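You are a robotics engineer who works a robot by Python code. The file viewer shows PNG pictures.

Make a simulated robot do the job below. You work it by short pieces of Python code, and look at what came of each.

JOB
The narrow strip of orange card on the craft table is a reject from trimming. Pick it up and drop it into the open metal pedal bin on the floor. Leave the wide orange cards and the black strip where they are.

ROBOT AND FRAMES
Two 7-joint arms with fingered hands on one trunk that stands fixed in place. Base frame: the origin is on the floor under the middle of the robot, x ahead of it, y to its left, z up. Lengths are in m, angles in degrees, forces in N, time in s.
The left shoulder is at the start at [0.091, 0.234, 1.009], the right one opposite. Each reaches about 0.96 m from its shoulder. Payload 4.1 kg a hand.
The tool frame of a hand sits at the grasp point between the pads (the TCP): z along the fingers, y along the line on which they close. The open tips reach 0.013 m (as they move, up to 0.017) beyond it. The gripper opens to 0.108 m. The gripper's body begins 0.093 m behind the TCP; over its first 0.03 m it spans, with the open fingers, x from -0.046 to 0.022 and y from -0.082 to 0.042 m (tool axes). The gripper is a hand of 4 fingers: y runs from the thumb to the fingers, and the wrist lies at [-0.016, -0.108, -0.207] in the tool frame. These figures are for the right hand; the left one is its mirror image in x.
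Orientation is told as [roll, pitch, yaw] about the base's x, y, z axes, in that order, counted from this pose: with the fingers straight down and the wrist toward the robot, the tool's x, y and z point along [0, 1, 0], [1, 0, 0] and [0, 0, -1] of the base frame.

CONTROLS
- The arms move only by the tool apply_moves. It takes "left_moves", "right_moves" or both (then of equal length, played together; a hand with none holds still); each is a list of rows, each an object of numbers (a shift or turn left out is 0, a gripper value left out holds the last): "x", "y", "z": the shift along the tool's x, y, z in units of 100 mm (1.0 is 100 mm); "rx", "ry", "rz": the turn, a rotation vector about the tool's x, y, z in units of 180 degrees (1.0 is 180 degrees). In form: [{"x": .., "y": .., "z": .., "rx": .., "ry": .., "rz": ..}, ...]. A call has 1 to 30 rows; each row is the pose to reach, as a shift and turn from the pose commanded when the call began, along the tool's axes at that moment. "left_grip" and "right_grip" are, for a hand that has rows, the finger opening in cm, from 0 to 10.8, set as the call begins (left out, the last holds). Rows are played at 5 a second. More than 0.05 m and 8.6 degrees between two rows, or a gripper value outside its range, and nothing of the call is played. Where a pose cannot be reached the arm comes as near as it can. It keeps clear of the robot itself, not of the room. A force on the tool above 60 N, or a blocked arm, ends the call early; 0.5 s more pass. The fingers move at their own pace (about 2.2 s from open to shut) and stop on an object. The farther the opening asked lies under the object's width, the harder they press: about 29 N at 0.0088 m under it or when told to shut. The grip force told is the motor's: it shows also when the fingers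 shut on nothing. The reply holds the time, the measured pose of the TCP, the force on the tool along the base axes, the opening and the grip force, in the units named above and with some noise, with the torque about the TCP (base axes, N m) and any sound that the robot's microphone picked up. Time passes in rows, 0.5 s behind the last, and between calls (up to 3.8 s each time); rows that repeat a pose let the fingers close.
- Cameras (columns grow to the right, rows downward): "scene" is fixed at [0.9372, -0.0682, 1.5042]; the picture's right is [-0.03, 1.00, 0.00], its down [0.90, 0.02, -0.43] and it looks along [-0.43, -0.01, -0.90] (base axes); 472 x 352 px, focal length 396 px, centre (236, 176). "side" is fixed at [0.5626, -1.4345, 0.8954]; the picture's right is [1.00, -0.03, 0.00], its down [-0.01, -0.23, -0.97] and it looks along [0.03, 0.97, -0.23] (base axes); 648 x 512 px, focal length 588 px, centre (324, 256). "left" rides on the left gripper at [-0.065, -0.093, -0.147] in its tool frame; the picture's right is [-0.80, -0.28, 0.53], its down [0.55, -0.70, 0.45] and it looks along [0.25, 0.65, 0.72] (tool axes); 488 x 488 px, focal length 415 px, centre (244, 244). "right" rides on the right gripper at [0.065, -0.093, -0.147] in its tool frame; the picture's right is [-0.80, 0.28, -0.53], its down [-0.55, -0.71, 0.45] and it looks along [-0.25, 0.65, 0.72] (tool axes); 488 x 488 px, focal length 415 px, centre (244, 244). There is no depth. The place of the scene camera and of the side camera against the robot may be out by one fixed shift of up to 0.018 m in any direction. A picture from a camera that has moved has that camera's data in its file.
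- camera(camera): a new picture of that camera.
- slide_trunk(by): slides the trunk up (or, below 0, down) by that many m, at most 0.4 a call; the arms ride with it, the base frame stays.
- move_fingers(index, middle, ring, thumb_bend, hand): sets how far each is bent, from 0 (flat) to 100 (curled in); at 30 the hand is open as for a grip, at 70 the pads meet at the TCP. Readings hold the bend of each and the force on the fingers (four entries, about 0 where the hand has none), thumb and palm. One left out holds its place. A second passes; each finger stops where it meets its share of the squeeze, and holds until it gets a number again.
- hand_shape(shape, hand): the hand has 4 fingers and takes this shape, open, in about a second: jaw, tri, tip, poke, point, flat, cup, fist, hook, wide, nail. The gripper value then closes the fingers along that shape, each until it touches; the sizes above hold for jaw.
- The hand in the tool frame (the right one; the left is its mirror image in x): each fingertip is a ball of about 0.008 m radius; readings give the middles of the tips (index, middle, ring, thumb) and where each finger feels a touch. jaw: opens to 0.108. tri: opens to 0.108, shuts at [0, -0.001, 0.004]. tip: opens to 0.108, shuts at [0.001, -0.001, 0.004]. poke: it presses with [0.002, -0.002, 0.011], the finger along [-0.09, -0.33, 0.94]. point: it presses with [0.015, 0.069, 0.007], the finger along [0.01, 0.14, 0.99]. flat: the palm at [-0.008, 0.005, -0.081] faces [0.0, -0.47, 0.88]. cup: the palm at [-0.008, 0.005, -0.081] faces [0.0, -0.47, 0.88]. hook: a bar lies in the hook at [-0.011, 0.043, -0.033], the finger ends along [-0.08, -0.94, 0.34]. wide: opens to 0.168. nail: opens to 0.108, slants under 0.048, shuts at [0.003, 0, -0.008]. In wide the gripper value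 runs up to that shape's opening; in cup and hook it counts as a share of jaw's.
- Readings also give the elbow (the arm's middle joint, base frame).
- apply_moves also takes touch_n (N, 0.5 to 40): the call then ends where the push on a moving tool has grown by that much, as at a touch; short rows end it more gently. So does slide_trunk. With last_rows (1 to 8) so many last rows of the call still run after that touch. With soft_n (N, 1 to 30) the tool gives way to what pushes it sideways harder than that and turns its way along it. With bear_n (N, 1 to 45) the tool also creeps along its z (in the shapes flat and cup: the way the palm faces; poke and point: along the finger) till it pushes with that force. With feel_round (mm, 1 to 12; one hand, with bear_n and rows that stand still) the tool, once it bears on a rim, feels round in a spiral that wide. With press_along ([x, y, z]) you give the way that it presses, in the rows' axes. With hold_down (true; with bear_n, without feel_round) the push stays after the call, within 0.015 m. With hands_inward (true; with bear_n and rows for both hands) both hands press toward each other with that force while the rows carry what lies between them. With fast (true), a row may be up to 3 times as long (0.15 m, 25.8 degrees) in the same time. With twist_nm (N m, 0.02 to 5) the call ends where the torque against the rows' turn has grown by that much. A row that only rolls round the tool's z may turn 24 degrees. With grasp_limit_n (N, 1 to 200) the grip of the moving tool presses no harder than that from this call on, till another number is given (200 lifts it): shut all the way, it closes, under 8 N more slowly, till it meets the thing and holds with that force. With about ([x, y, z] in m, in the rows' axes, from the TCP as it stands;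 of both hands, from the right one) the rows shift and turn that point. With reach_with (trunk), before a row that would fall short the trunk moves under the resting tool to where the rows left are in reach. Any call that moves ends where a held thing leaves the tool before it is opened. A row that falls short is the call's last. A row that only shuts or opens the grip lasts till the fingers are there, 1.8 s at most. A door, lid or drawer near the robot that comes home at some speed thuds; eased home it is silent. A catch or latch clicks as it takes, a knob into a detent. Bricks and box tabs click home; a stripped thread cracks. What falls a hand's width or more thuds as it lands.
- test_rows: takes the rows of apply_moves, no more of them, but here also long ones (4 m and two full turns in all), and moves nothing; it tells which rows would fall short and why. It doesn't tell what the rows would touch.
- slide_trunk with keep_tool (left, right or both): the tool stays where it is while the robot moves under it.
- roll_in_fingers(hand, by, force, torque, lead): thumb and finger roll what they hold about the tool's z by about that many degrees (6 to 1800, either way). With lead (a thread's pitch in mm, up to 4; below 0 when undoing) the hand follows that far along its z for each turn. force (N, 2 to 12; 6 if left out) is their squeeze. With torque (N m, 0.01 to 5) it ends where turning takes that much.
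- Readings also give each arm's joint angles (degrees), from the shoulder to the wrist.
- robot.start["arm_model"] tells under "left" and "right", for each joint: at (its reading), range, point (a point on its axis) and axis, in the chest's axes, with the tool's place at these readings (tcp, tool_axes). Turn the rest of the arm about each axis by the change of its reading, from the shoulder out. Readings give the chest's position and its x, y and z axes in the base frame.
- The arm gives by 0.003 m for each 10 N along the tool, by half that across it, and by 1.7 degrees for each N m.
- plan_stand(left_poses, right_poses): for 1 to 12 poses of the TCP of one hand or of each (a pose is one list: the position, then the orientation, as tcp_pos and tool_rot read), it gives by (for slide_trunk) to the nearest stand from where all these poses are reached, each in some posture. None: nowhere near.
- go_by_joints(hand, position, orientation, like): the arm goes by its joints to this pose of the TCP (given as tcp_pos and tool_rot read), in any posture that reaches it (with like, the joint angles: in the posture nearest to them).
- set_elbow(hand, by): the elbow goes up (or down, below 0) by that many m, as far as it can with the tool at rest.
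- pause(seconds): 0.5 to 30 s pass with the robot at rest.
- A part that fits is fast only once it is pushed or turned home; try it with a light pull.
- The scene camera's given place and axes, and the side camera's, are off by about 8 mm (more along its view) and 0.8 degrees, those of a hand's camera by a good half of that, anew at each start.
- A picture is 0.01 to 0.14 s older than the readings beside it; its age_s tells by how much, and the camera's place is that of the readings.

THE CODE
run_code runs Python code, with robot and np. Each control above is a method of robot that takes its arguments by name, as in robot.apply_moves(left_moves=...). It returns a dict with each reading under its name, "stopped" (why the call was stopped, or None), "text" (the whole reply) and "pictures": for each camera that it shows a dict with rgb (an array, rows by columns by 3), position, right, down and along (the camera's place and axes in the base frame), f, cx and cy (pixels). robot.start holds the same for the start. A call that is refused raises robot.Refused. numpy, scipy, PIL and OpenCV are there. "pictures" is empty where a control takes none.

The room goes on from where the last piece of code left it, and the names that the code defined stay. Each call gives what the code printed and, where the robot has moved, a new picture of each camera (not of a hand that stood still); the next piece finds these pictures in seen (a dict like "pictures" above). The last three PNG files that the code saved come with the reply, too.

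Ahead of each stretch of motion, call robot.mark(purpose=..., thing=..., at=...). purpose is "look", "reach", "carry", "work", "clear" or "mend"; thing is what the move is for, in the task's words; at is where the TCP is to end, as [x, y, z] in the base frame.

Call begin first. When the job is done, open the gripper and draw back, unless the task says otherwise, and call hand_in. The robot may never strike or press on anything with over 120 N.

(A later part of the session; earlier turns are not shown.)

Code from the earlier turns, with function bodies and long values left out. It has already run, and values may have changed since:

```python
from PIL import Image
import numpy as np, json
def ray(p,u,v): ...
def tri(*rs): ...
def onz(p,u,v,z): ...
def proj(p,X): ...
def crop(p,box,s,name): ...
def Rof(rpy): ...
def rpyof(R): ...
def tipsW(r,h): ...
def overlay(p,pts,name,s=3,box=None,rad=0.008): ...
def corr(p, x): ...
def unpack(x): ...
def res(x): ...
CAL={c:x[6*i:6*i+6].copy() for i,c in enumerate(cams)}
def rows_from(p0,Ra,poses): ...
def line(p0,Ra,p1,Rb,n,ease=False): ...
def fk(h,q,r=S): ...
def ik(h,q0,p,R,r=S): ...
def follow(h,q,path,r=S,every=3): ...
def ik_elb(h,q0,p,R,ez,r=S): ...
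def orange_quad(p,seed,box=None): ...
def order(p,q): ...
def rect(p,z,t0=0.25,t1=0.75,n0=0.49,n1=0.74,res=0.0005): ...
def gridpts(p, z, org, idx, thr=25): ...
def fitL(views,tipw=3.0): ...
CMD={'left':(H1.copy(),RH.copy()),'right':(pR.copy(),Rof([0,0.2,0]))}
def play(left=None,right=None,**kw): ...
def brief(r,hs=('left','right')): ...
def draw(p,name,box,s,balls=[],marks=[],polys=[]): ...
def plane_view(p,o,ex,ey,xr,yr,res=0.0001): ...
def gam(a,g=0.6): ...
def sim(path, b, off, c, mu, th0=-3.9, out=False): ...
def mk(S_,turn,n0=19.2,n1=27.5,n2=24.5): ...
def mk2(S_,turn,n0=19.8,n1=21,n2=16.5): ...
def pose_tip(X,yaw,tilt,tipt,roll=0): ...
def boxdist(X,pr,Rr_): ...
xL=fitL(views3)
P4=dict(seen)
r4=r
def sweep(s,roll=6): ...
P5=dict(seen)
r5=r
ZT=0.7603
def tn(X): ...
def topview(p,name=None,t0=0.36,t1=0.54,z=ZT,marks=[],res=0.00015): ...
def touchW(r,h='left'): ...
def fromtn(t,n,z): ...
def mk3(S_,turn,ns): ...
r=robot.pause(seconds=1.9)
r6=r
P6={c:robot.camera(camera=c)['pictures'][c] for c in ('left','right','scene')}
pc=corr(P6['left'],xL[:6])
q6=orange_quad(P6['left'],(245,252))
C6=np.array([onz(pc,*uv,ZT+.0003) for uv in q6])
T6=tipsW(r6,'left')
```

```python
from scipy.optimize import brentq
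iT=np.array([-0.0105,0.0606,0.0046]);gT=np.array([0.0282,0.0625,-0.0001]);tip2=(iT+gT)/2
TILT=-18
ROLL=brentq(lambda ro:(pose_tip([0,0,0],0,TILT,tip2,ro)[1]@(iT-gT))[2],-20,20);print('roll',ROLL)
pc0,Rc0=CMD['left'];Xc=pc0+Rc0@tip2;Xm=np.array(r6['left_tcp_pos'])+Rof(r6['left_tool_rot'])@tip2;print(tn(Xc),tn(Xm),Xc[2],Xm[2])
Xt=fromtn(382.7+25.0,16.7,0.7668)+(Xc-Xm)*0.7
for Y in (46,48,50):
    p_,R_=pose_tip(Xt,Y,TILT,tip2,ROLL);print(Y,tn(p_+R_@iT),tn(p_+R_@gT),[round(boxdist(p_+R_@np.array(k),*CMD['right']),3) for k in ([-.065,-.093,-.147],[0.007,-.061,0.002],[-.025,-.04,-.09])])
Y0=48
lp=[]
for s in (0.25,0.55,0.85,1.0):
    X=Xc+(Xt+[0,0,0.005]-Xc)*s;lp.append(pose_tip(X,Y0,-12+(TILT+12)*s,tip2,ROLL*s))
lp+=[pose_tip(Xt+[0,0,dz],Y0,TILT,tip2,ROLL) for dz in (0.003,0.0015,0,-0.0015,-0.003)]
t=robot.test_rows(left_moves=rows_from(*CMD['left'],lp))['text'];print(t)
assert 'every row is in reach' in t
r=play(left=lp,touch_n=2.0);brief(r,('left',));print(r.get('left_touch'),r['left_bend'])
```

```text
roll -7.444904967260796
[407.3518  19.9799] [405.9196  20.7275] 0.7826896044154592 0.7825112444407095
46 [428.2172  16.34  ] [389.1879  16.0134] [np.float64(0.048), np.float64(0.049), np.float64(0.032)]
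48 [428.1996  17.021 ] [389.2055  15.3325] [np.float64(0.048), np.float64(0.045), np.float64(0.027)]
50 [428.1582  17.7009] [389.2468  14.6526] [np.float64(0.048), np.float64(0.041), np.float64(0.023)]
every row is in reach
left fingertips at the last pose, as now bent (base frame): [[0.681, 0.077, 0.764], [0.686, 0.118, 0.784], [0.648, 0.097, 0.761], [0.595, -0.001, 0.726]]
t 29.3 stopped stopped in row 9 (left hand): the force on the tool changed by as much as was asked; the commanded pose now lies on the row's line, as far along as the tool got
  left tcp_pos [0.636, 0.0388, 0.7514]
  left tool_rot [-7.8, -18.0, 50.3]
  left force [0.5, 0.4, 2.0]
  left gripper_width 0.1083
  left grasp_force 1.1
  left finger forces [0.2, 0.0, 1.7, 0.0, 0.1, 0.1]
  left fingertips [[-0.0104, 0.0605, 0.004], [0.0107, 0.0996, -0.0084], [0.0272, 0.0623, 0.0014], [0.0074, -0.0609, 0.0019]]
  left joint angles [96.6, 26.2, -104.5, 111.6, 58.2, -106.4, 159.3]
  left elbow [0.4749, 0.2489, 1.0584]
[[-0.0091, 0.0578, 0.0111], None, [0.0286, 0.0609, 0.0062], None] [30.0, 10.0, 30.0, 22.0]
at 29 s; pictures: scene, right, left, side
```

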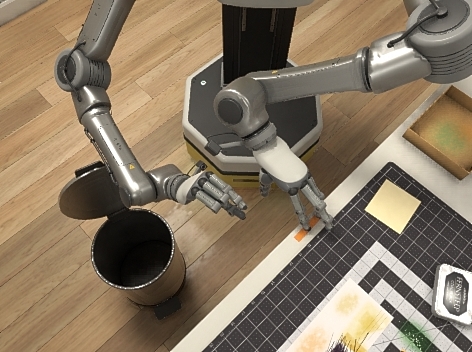

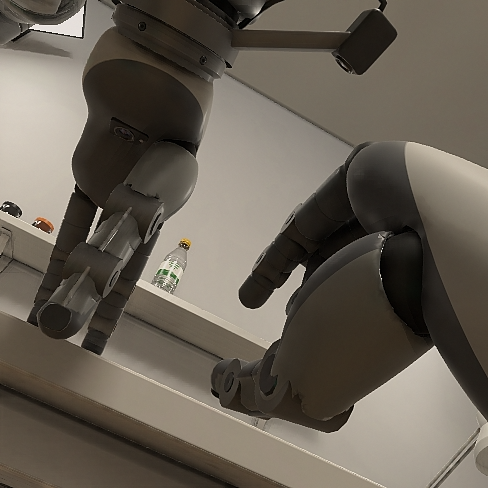

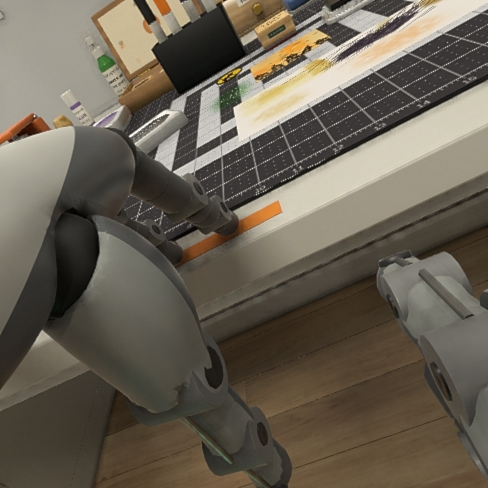

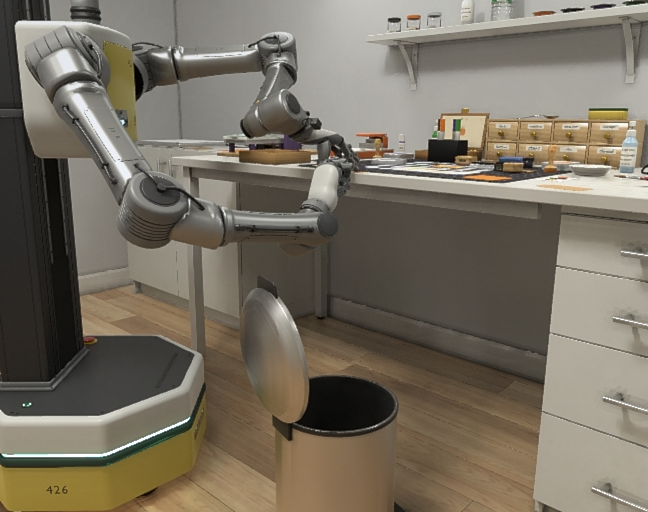

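```python
P7=dict(seen);r7=r
T7=tipsW(r7,'left');print([tn(X) for X in T7[[0,2]]],T7[[0,2],2],[(tn(X),X[2]) for X in touchW(r7)])
pc=corr(P7['left'],xL[:6])
topview(pc,'a.png',marks=list(T7[[0,2]]))
topview(corr(P7['scene'],CAL['scene']),'b.png',marks=list(T7[[0,2]]))
draw(pc,'c.png',(150,170,330,320),7,T7[[0,2]],[np.r_[X[:2],ZT] for X in T7[[0,2]]])
```

```text
[array([427.6967,  16.7356]), array([390.0222,  15.7441])] [0.7677 0.7658] [(array([427.4051,  16.3675]), np.float64(0.7599766934030504)), (array([389.2716,  15.8721]), np.float64(0.7606856474469286))]
at 29 s; pictures: a.png, b.png, c.png
```

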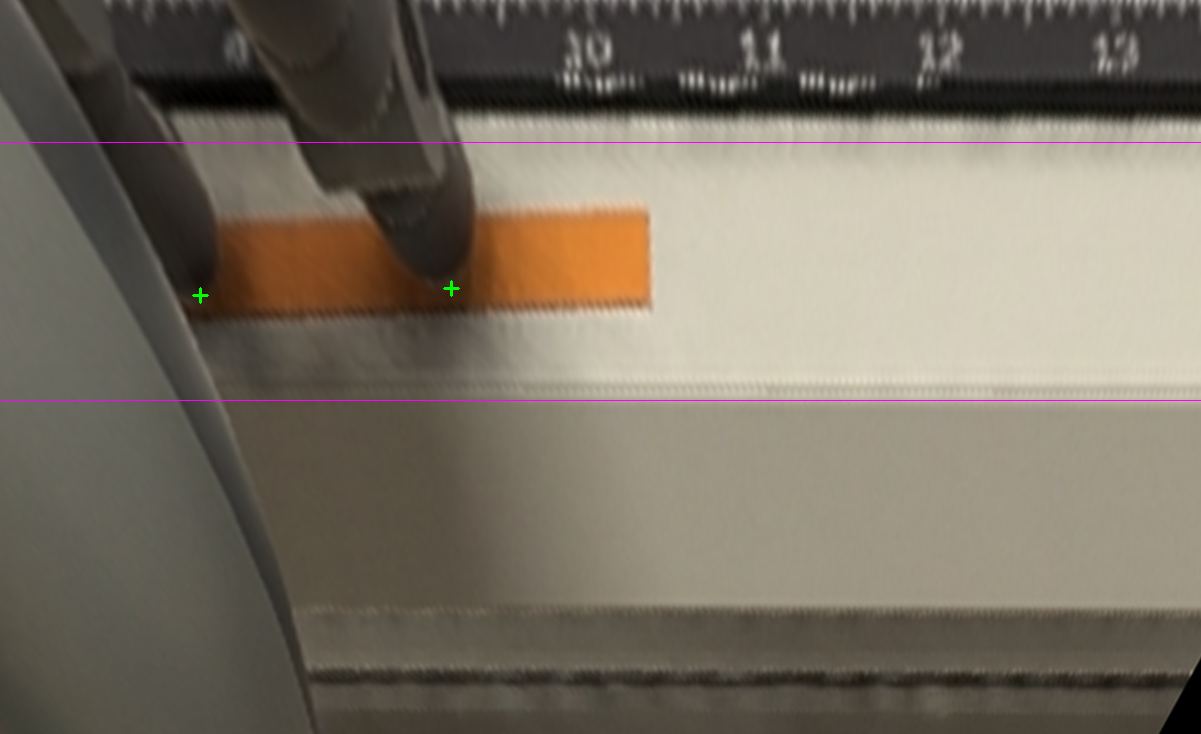

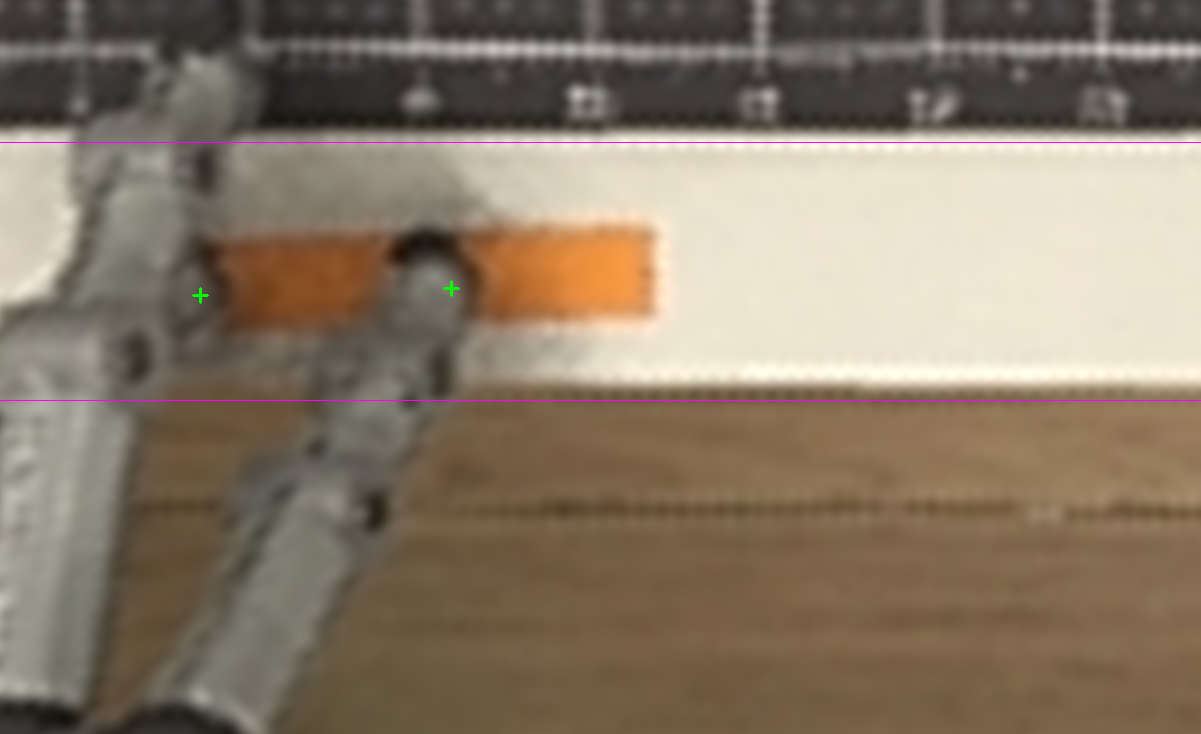

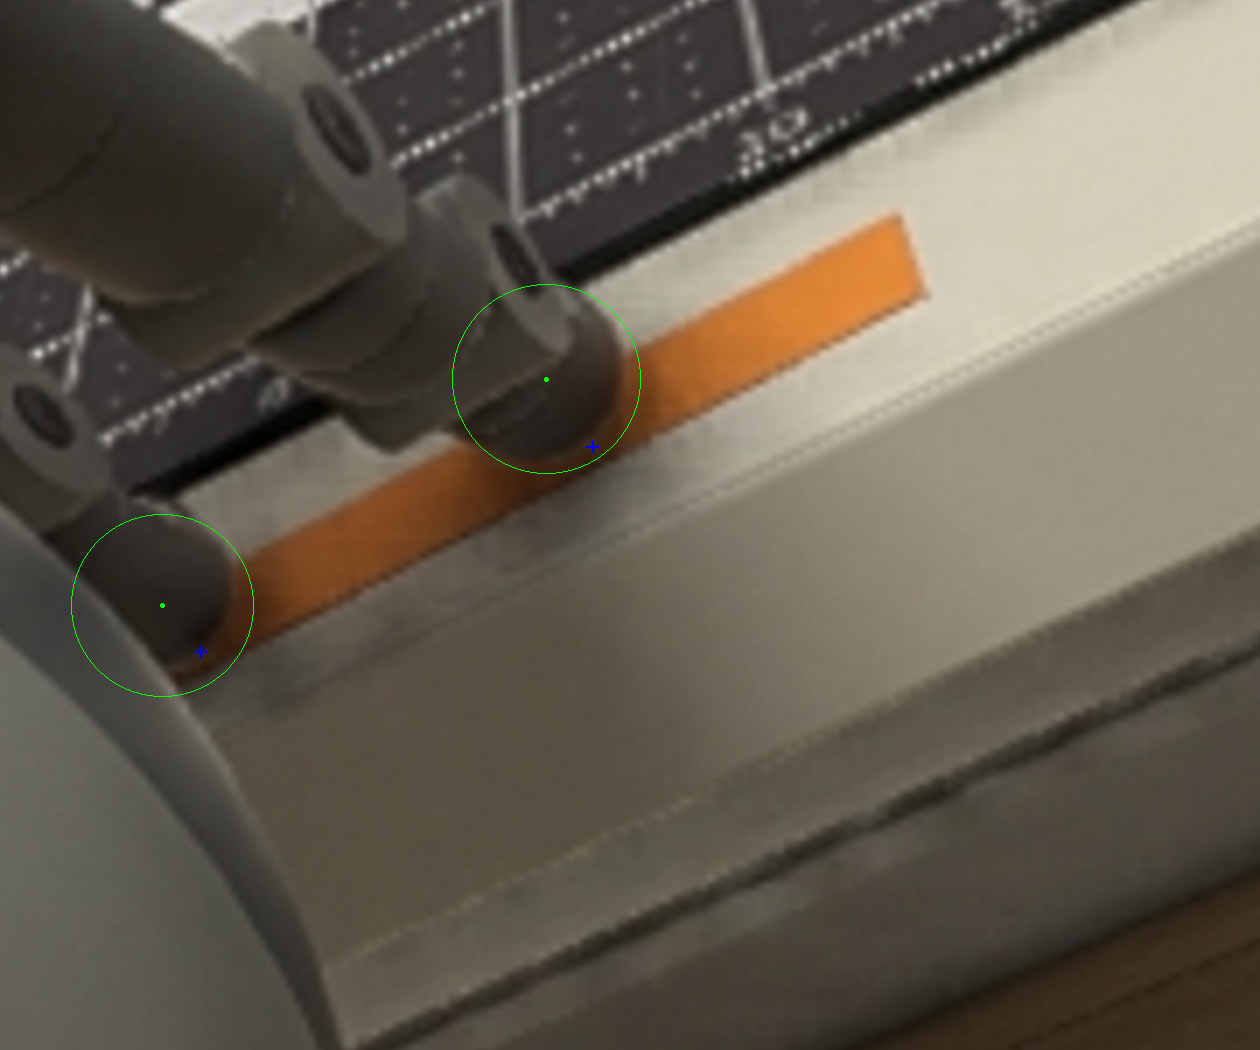

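```python
Rc=lp[-1][1];Xs=lp[-1][0]+Rc@tip2
Xs[2]=(np.array(r7['left_tcp_pos'])+Rof(r7['left_tool_rot'])@tip2)[2]-0.0004
CMD['left']=(Xs-Rc@tip2,Rc);tS,nS=tn(Xs);print(tS,nS,Xs[2])
RO=-6.3
def sweep(s,roll=None):
    return pose_tip(fromtn(tS+36*s,np.interp(s,[0,.25,.5,.75,1],[nS,nS+2,nS+2,13.5,6.5]),Xs[2]),Y0-45*s,TILT,tip2,RO if roll is None else roll)
lp=[sweep(0,-6.9),sweep(0),sweep(0)]+[sweep(s) for s in np.linspace(0.05,0.4,8)]
down=(Rc.T@np.array([0,0,-1.])).tolist()
robot.mark(purpose="work",thing="narrow strip of orange card",at=[float(v) for v in sweep(1)[0]])
r=play(left=lp,bear_n=4,press_along=down,hold_down=True);brief(r,('left',));print(r.get('left_touch'))
def status(r,P):
    T=tipsW(r,'left');print('pads',[tn(X) for X in T[[0,2]]],T[[0,2],2])
    a=topview(corr(P['left'],xL[:6]),marks=list(T[[0,2]]));b=topview(corr(P['scene'],CAL['scene']),marks=list(T[[0,2]]))
    Image.fromarray(np.vstack([a,b])).save('a.png')
r8=r;P8={c:robot.camera(camera=c)['pictures'][c] for c in ('left','scene')};status(r8,P8)
```

```text
408.7025208770009 16.17671831539336 0.7667576196881768
t 32.0 stopped None
  left tcp_pos [0.6318, 0.0436, 0.7493]
  left tool_rot [-6.6, -18.4, 32.3]
  left force [-0.8, -0.1, 2.8]
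  left gripper_width 0.1086
  left grasp_force 0.5
  left finger forces [2.1, 0.0, 0.0, 0.0, 0.1, 0.0]
  left fingertips [[-0.0104, 0.0605, 0.004], [0.0107, 0.0996, -0.0084], [0.0299, 0.0657, -0.0022], [0.0074, -0.0609, 0.0019]]
  left joint angles [96.9, 32.4, -109.6, 119.7, 43.5, -97.3, 150.1]
  left elbow [0.4665, 0.2901, 1.0724]
[[-0.0089, 0.0597, 0.009], None, None, None]
pads [array([439.2605,  12.5656]), array([400.4906,  25.8666])] [0.7658 0.7689]
at 32 s; pictures: scene, left, side, a.png
```

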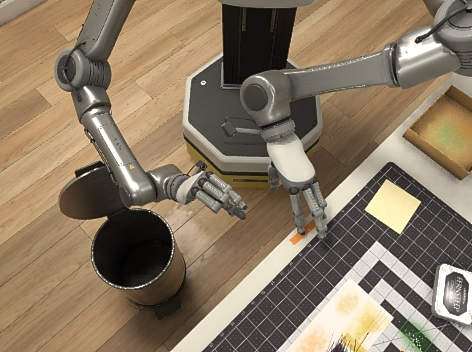

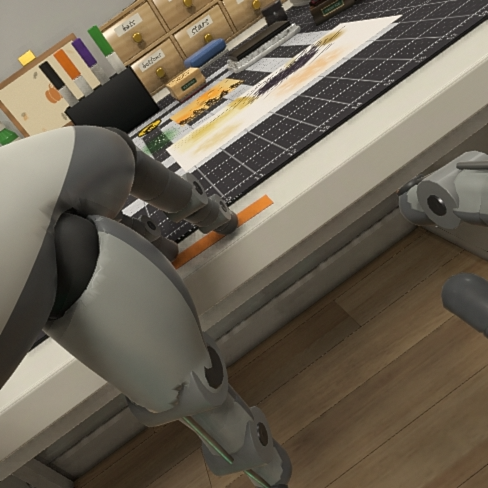

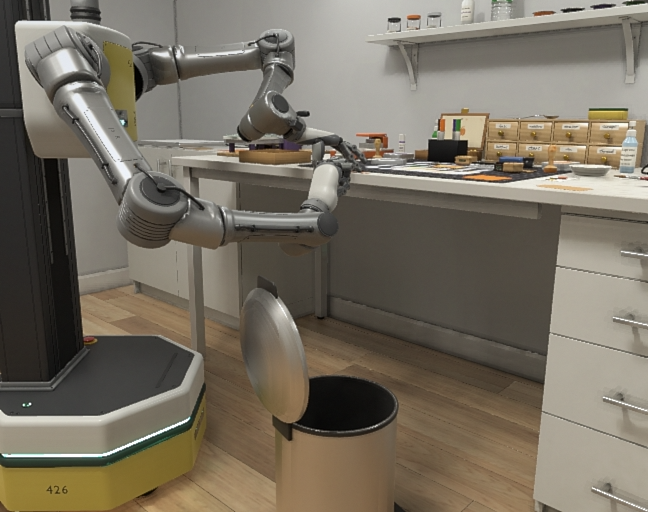

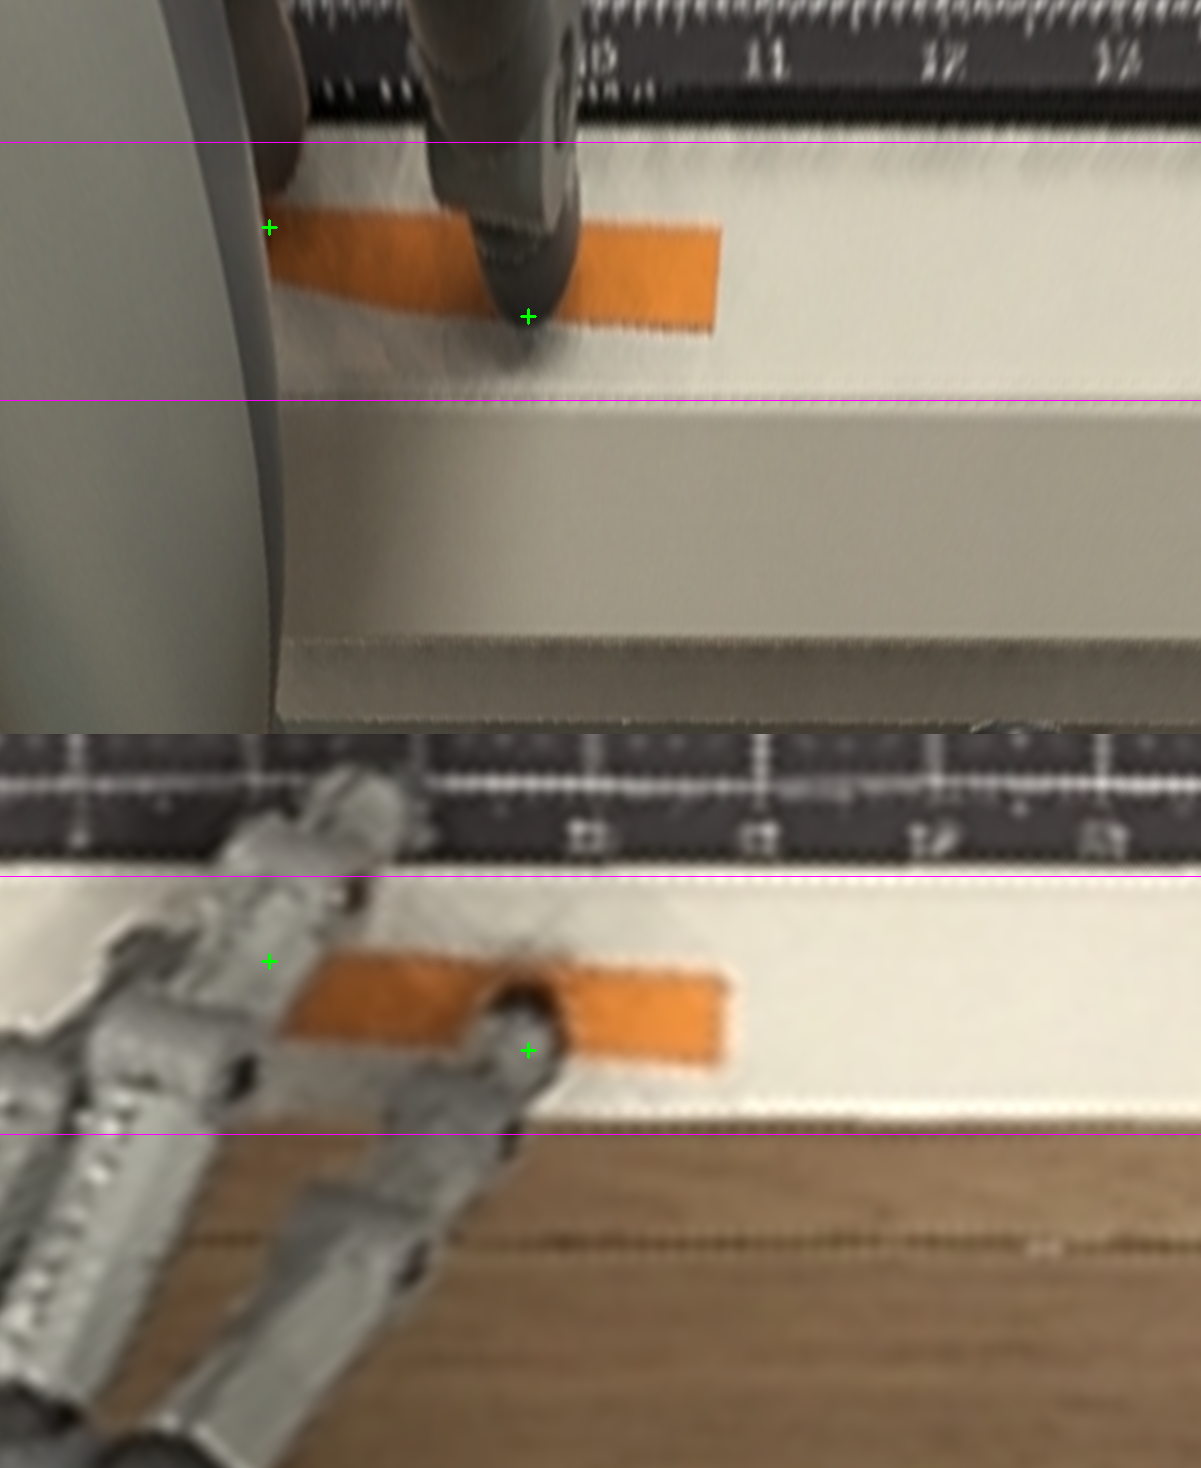

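```python
print(r8['left_bend'],r8['text'][-400:])
def avg(c,n=6):
    ps=[robot.camera(camera=c)['pictures'][c] for i in range(n)];p=dict(ps[0]);p['rgb']=np.mean([q['rgb'] for q in ps],0).astype(np.uint8);return p
pl=avg('left');pr_=avg('right');ps=avg('scene')
Image.fromarray(gam(pl['rgb'],0.7)).crop((150,175,290,285)).resize((1400,1100),Image.BICUBIC).save('a.png')
Image.fromarray(gam(pr_['rgb'],0.7)).crop((0,240,160,400)).resize((1120,1120),Image.BICUBIC).save('b.png')
crop(ps,(275,195,345,260),16,'c.png')
```

```text
[30.0, 10.0, 28.0, 22.0] , [-0.0268, -0.0078, -0.0602], [-0.0012, -0.0237, 0.003]]
right_joint angles: [30.7, 37.8, -41.9, 80.8, -154.1, -48.4, -151.3]
right_elbow: [0.2885, -0.4373, 0.7402]
left joints allow a turn about the tool's z of: [320.0, -30.0]
trunk travel left (down, up): [-0.501, 0.439]
chest position: [0.0035, -0.002, 0.9936]
chest axes: [[1.0, -0.0001, -0.0041], [0.0001, 1.0, 0.0008], [0.0041, -0.0008, 1.0]]
at 32 s; pictures: a.png, b.png, c.png
```

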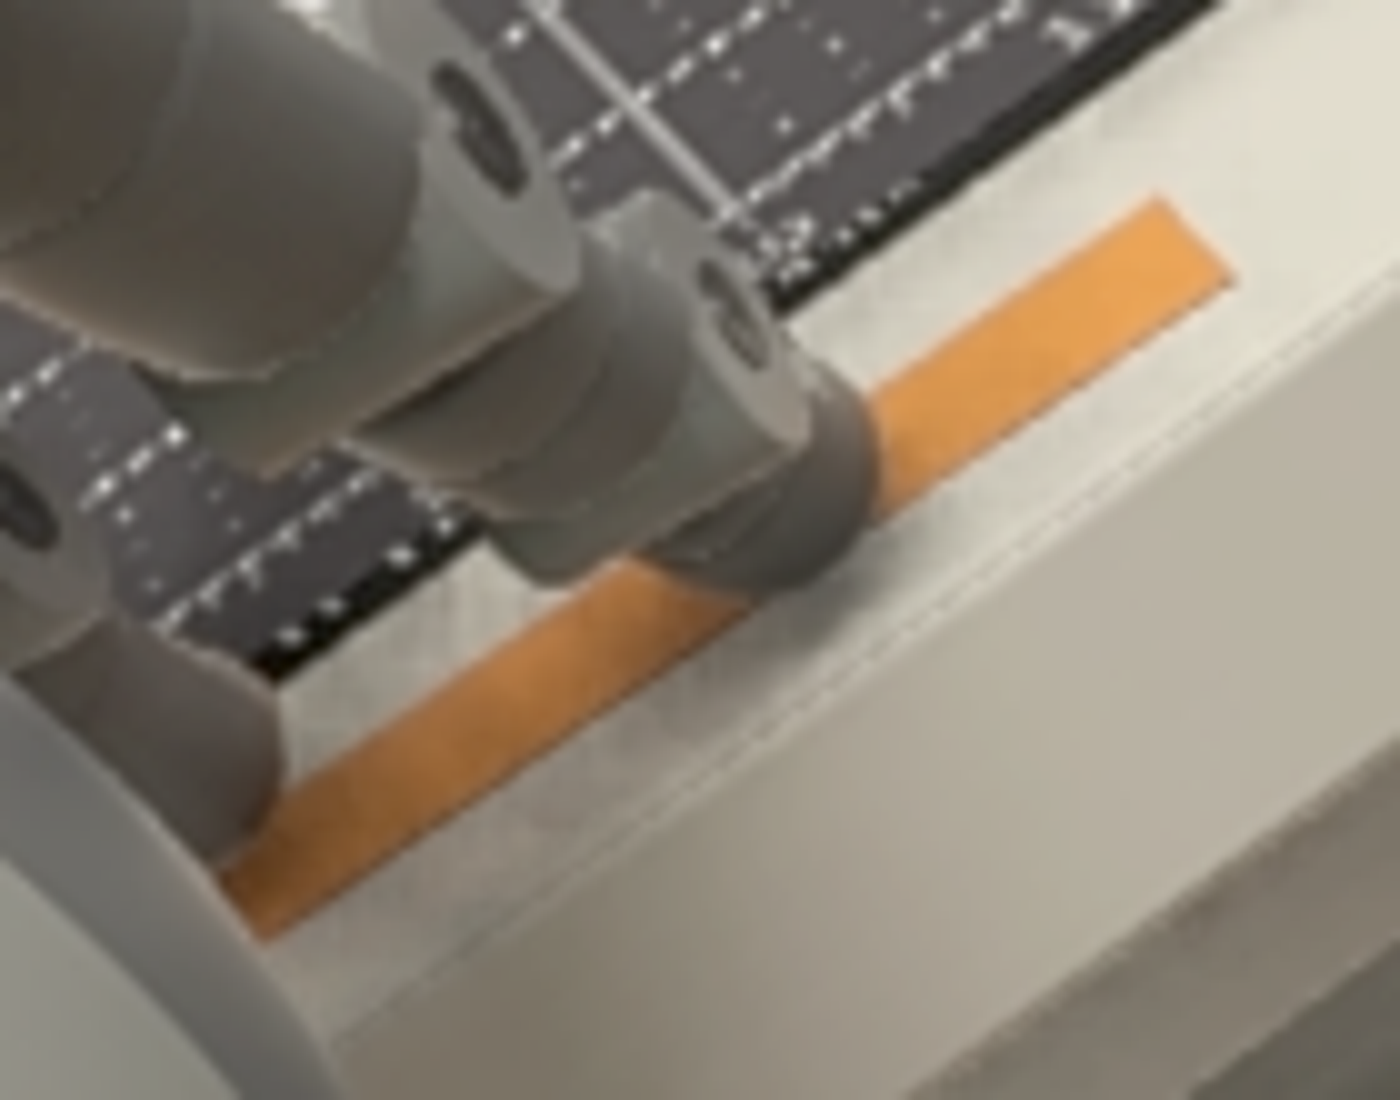

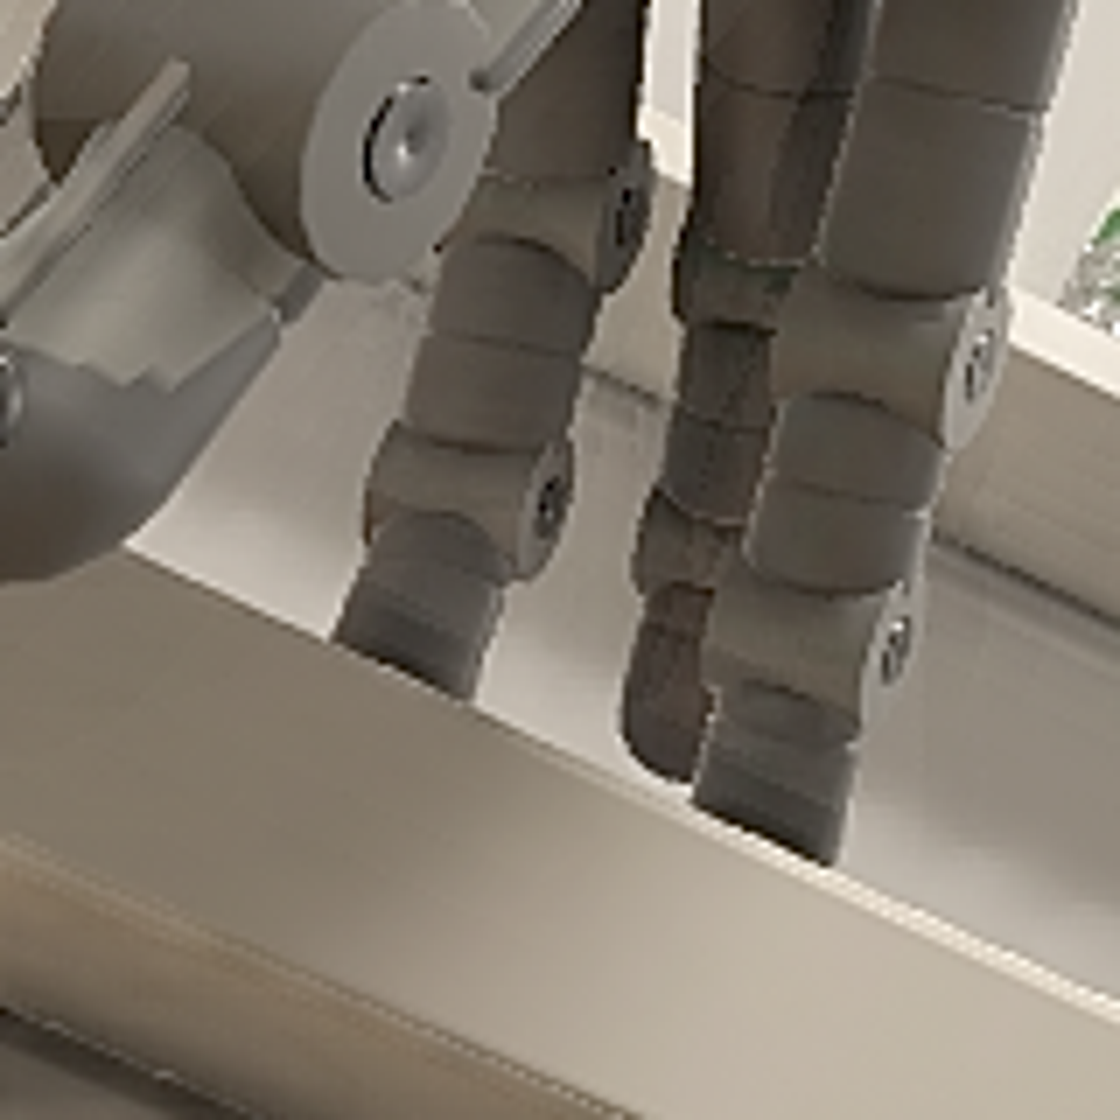

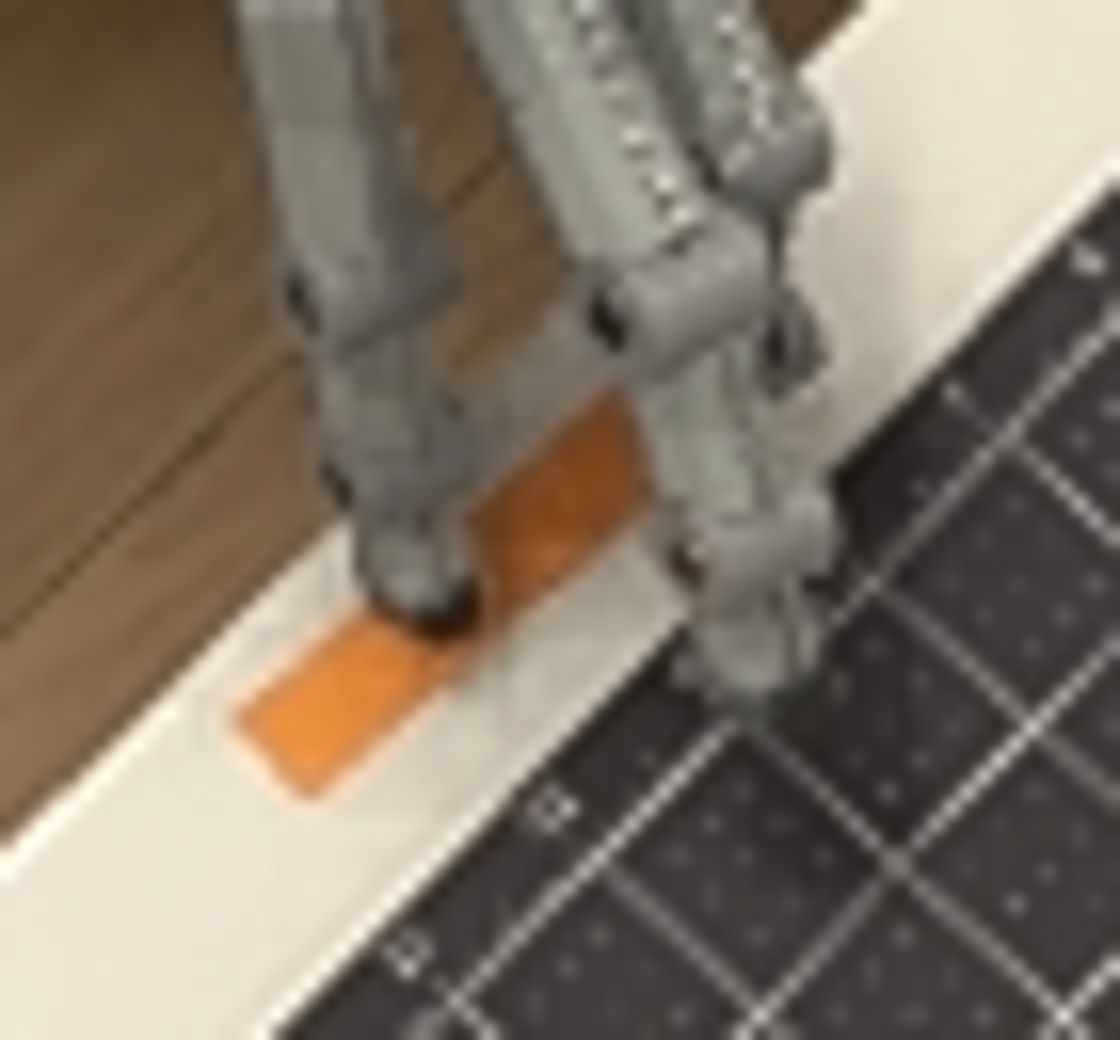

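```python
T8=tipsW(r8,'left')
a=topview(corr(P8['left'],xL[:6]),marks=list(T8[[0,2]]))[100:420];b=topview(corr(pl,xL[:6]),marks=list(T8[[0,2]]))[100:420];c=topview(corr(seen['left'],xL[:6]))[100:420]
d=topview(corr(P5['left'],xL[:6]))[100:420]
Image.fromarray(gam(np.vstack([a,b,c,d]),0.75)).save('a.png')
Image.fromarray(gam(P8['left']['rgb'],0.7)).crop((150,175,290,285)).resize((1400,1100),Image.BICUBIC).save('b.png')
print(P8['left']['age_s'],pl['age_s'],seen['left']['age_s'])
```

```text
0.028 0.022 0.022
at 32 s; pictures: a.png, b.png
```

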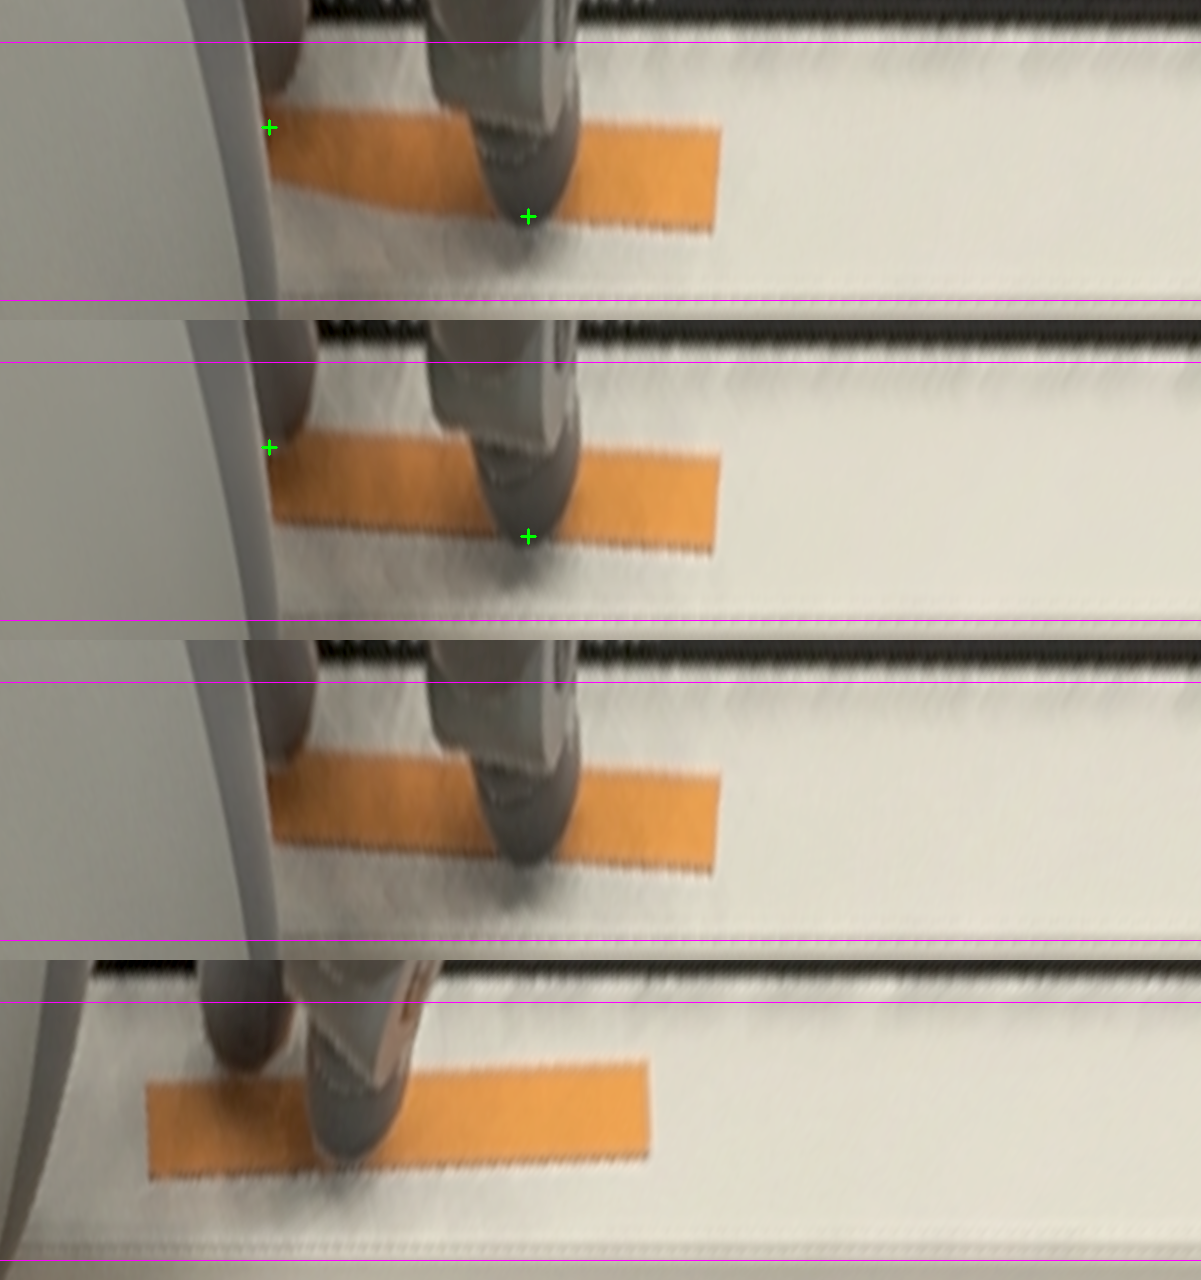

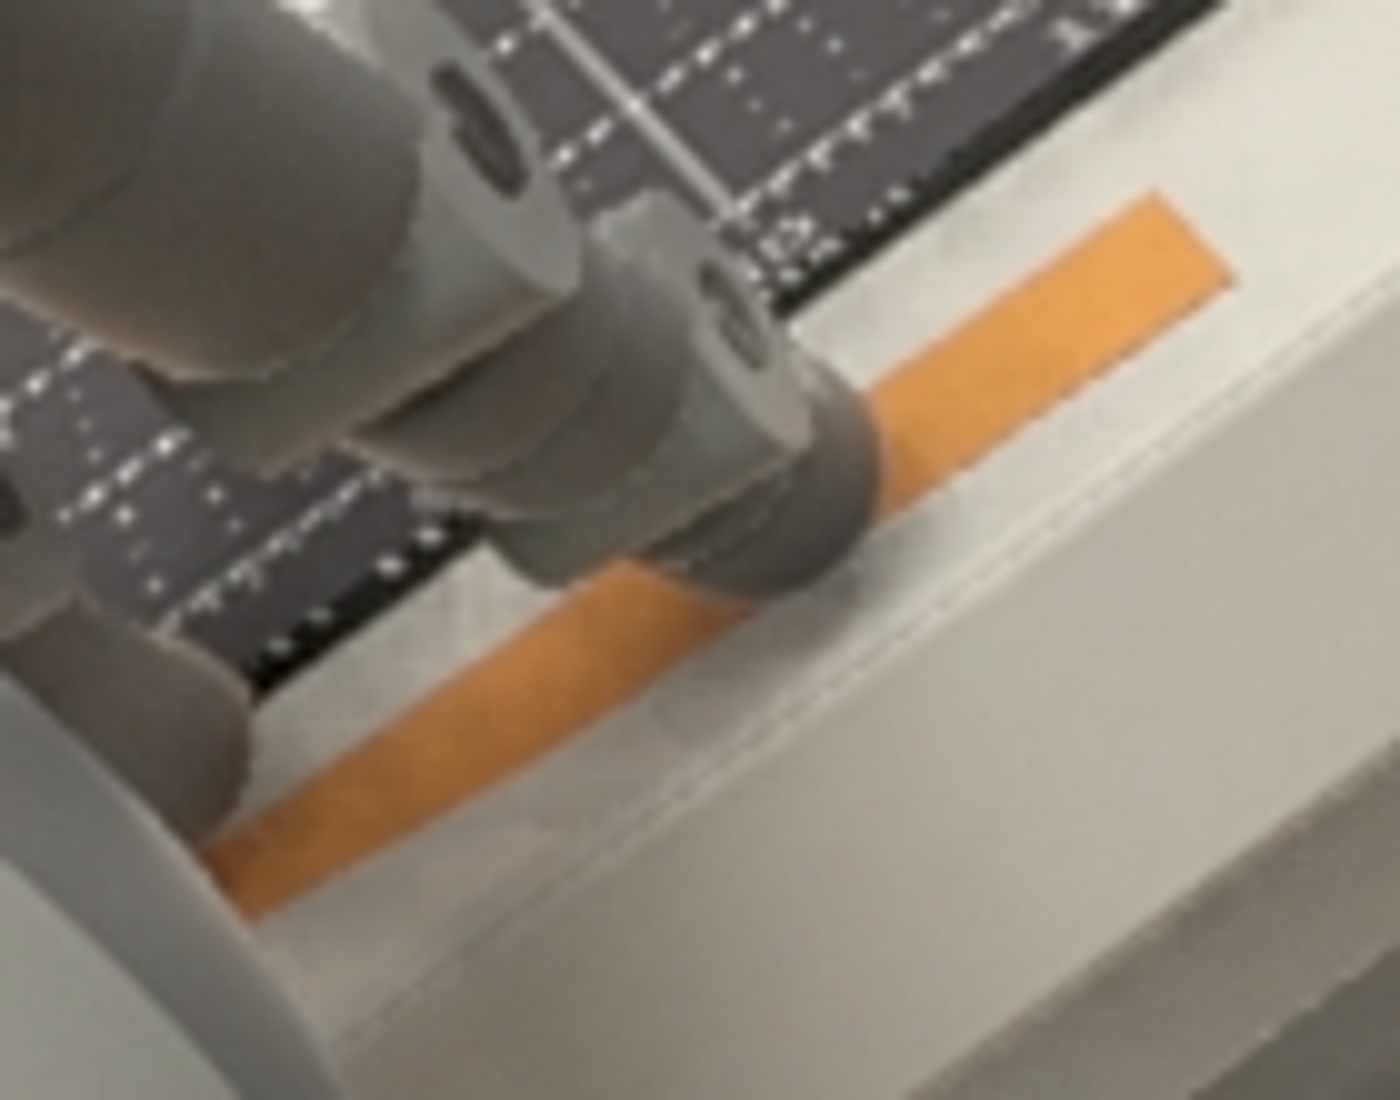

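```python
r=robot.pause(seconds=0.5);brief(r,('left',));print(r.get('left_touch'),r['left_bend'],r['left_ft_torque'],r.get('left_still pressing with'))
r9=r;P9={c:robot.camera(camera=c)['pictures'][c] for c in ('left','scene')};status(r9,P9)
print([(tn(X),X[2]) for X in touchW(r9)])
```

```text
t 32.7 stopped None
  left tcp_pos [0.6323, 0.0434, 0.7494]
  left tool_rot [-6.7, -18.5, 32.3]
  left force [-0.7, 1.5, 5.0]
  left gripper_width 0.1088
  left grasp_force 2.3
  left finger forces [1.4, 0.0, 3.9, 0.0, 0.1, 0.0]
  left fingertips [[-0.0104, 0.0605, 0.004], [0.0107, 0.0996, -0.0084], [0.026, 0.0626, 0.0013], [0.0074, -0.0609, 0.0019]]
  left joint angles [96.8, 32.3, -109.6, 119.5, 43.5, -97.3, 150.1]
  left elbow [0.4689, 0.2896, 1.0749]
[[-0.0094, 0.0588, 0.0087], None, [0.028, 0.0619, 0.0062], None] [30.0, 10.0, 29.0, 21.0] [0.23, -0.2, 0.04] 4
pads [array([439.7526,  12.7427]), array([404.7253,  23.187 ])] [0.766  0.7652]
[(array([439.298 ,  12.7488]), np.float64(0.7609034742039783)), (array([403.5551,  24.429 ]), np.float64(0.7601037401075433))]
at 33 s; pictures: scene, side, a.png
```

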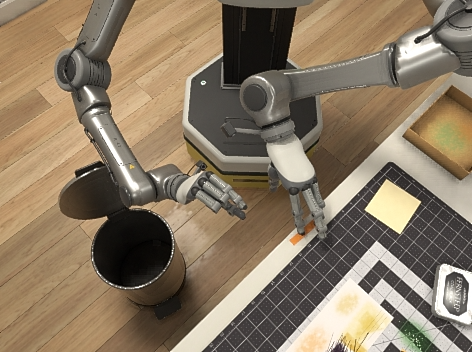

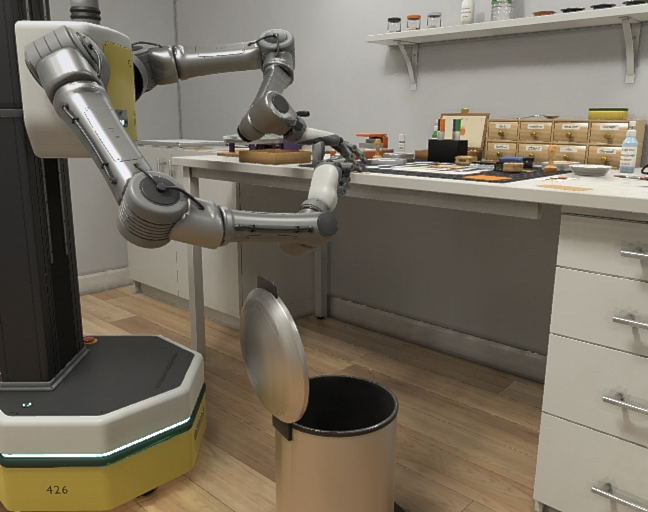

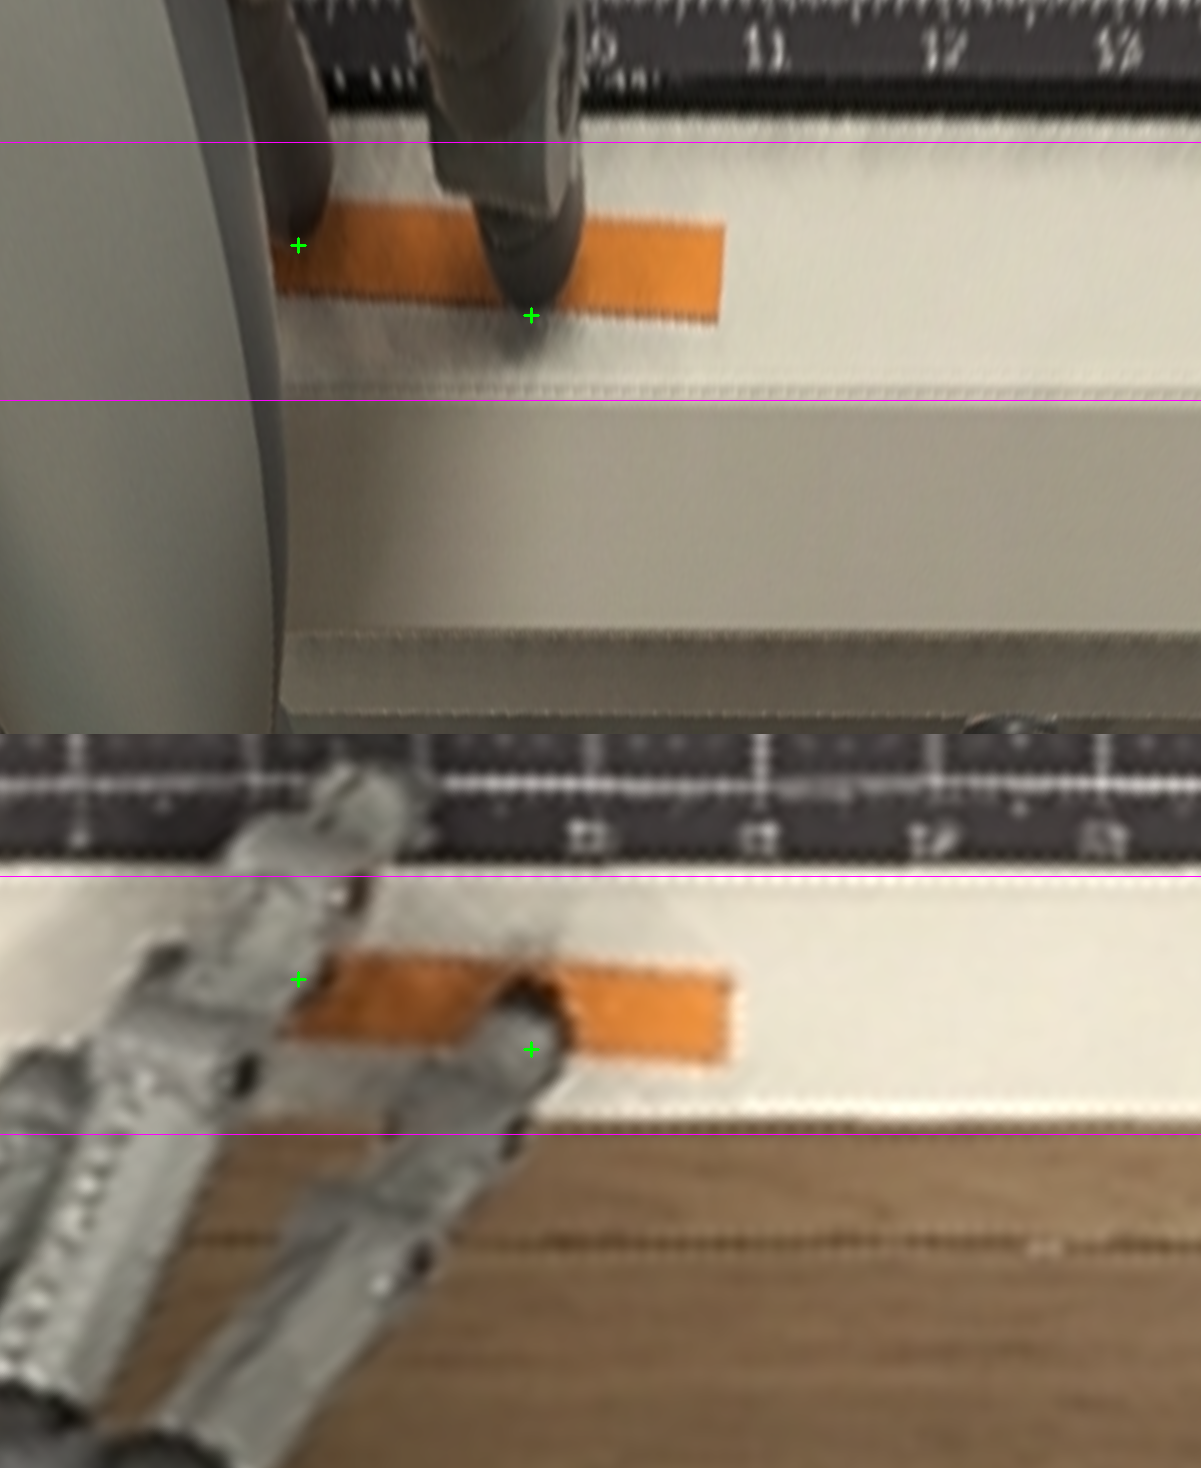

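```python
rows_=[]
for rr,PP,idx in ((r4,P4,[0,1]),(r5,P5,[0,1]),(r7,P7,[0,2]),(r9,P9,[0,2])):
    T=tipsW(rr,'left')[idx];print([tn(X) for X in T],T[:,2])
    a=topview(corr(PP['left'],xL[:6]),t0=0.355,t1=0.48,marks=list(T),res=0.00018)[80:370];b=topview(corr(PP['scene'],CAL['scene']),t0=0.355,t1=0.48,marks=list(T),res=0.00018)[80:370]
    rows_.append(np.hstack([a,b]))
Image.fromarray(gam(np.vstack(rows_),0.8)).save('a.png')
```

```text
[array([388.959 ,  18.7058]), array([370.873 ,  19.8296])] [0.7669 0.7687]
[array([411.6253,  14.9555]), array([396.2654,  24.4026])] [0.7667 0.7692]
[array([427.6967,  16.7356]), array([390.0222,  15.7441])] [0.7677 0.7658]
[array([439.7526,  12.7427]), array([404.7253,  23.187 ])] [0.766  0.7652]
at 33 s; pictures: a.png
```

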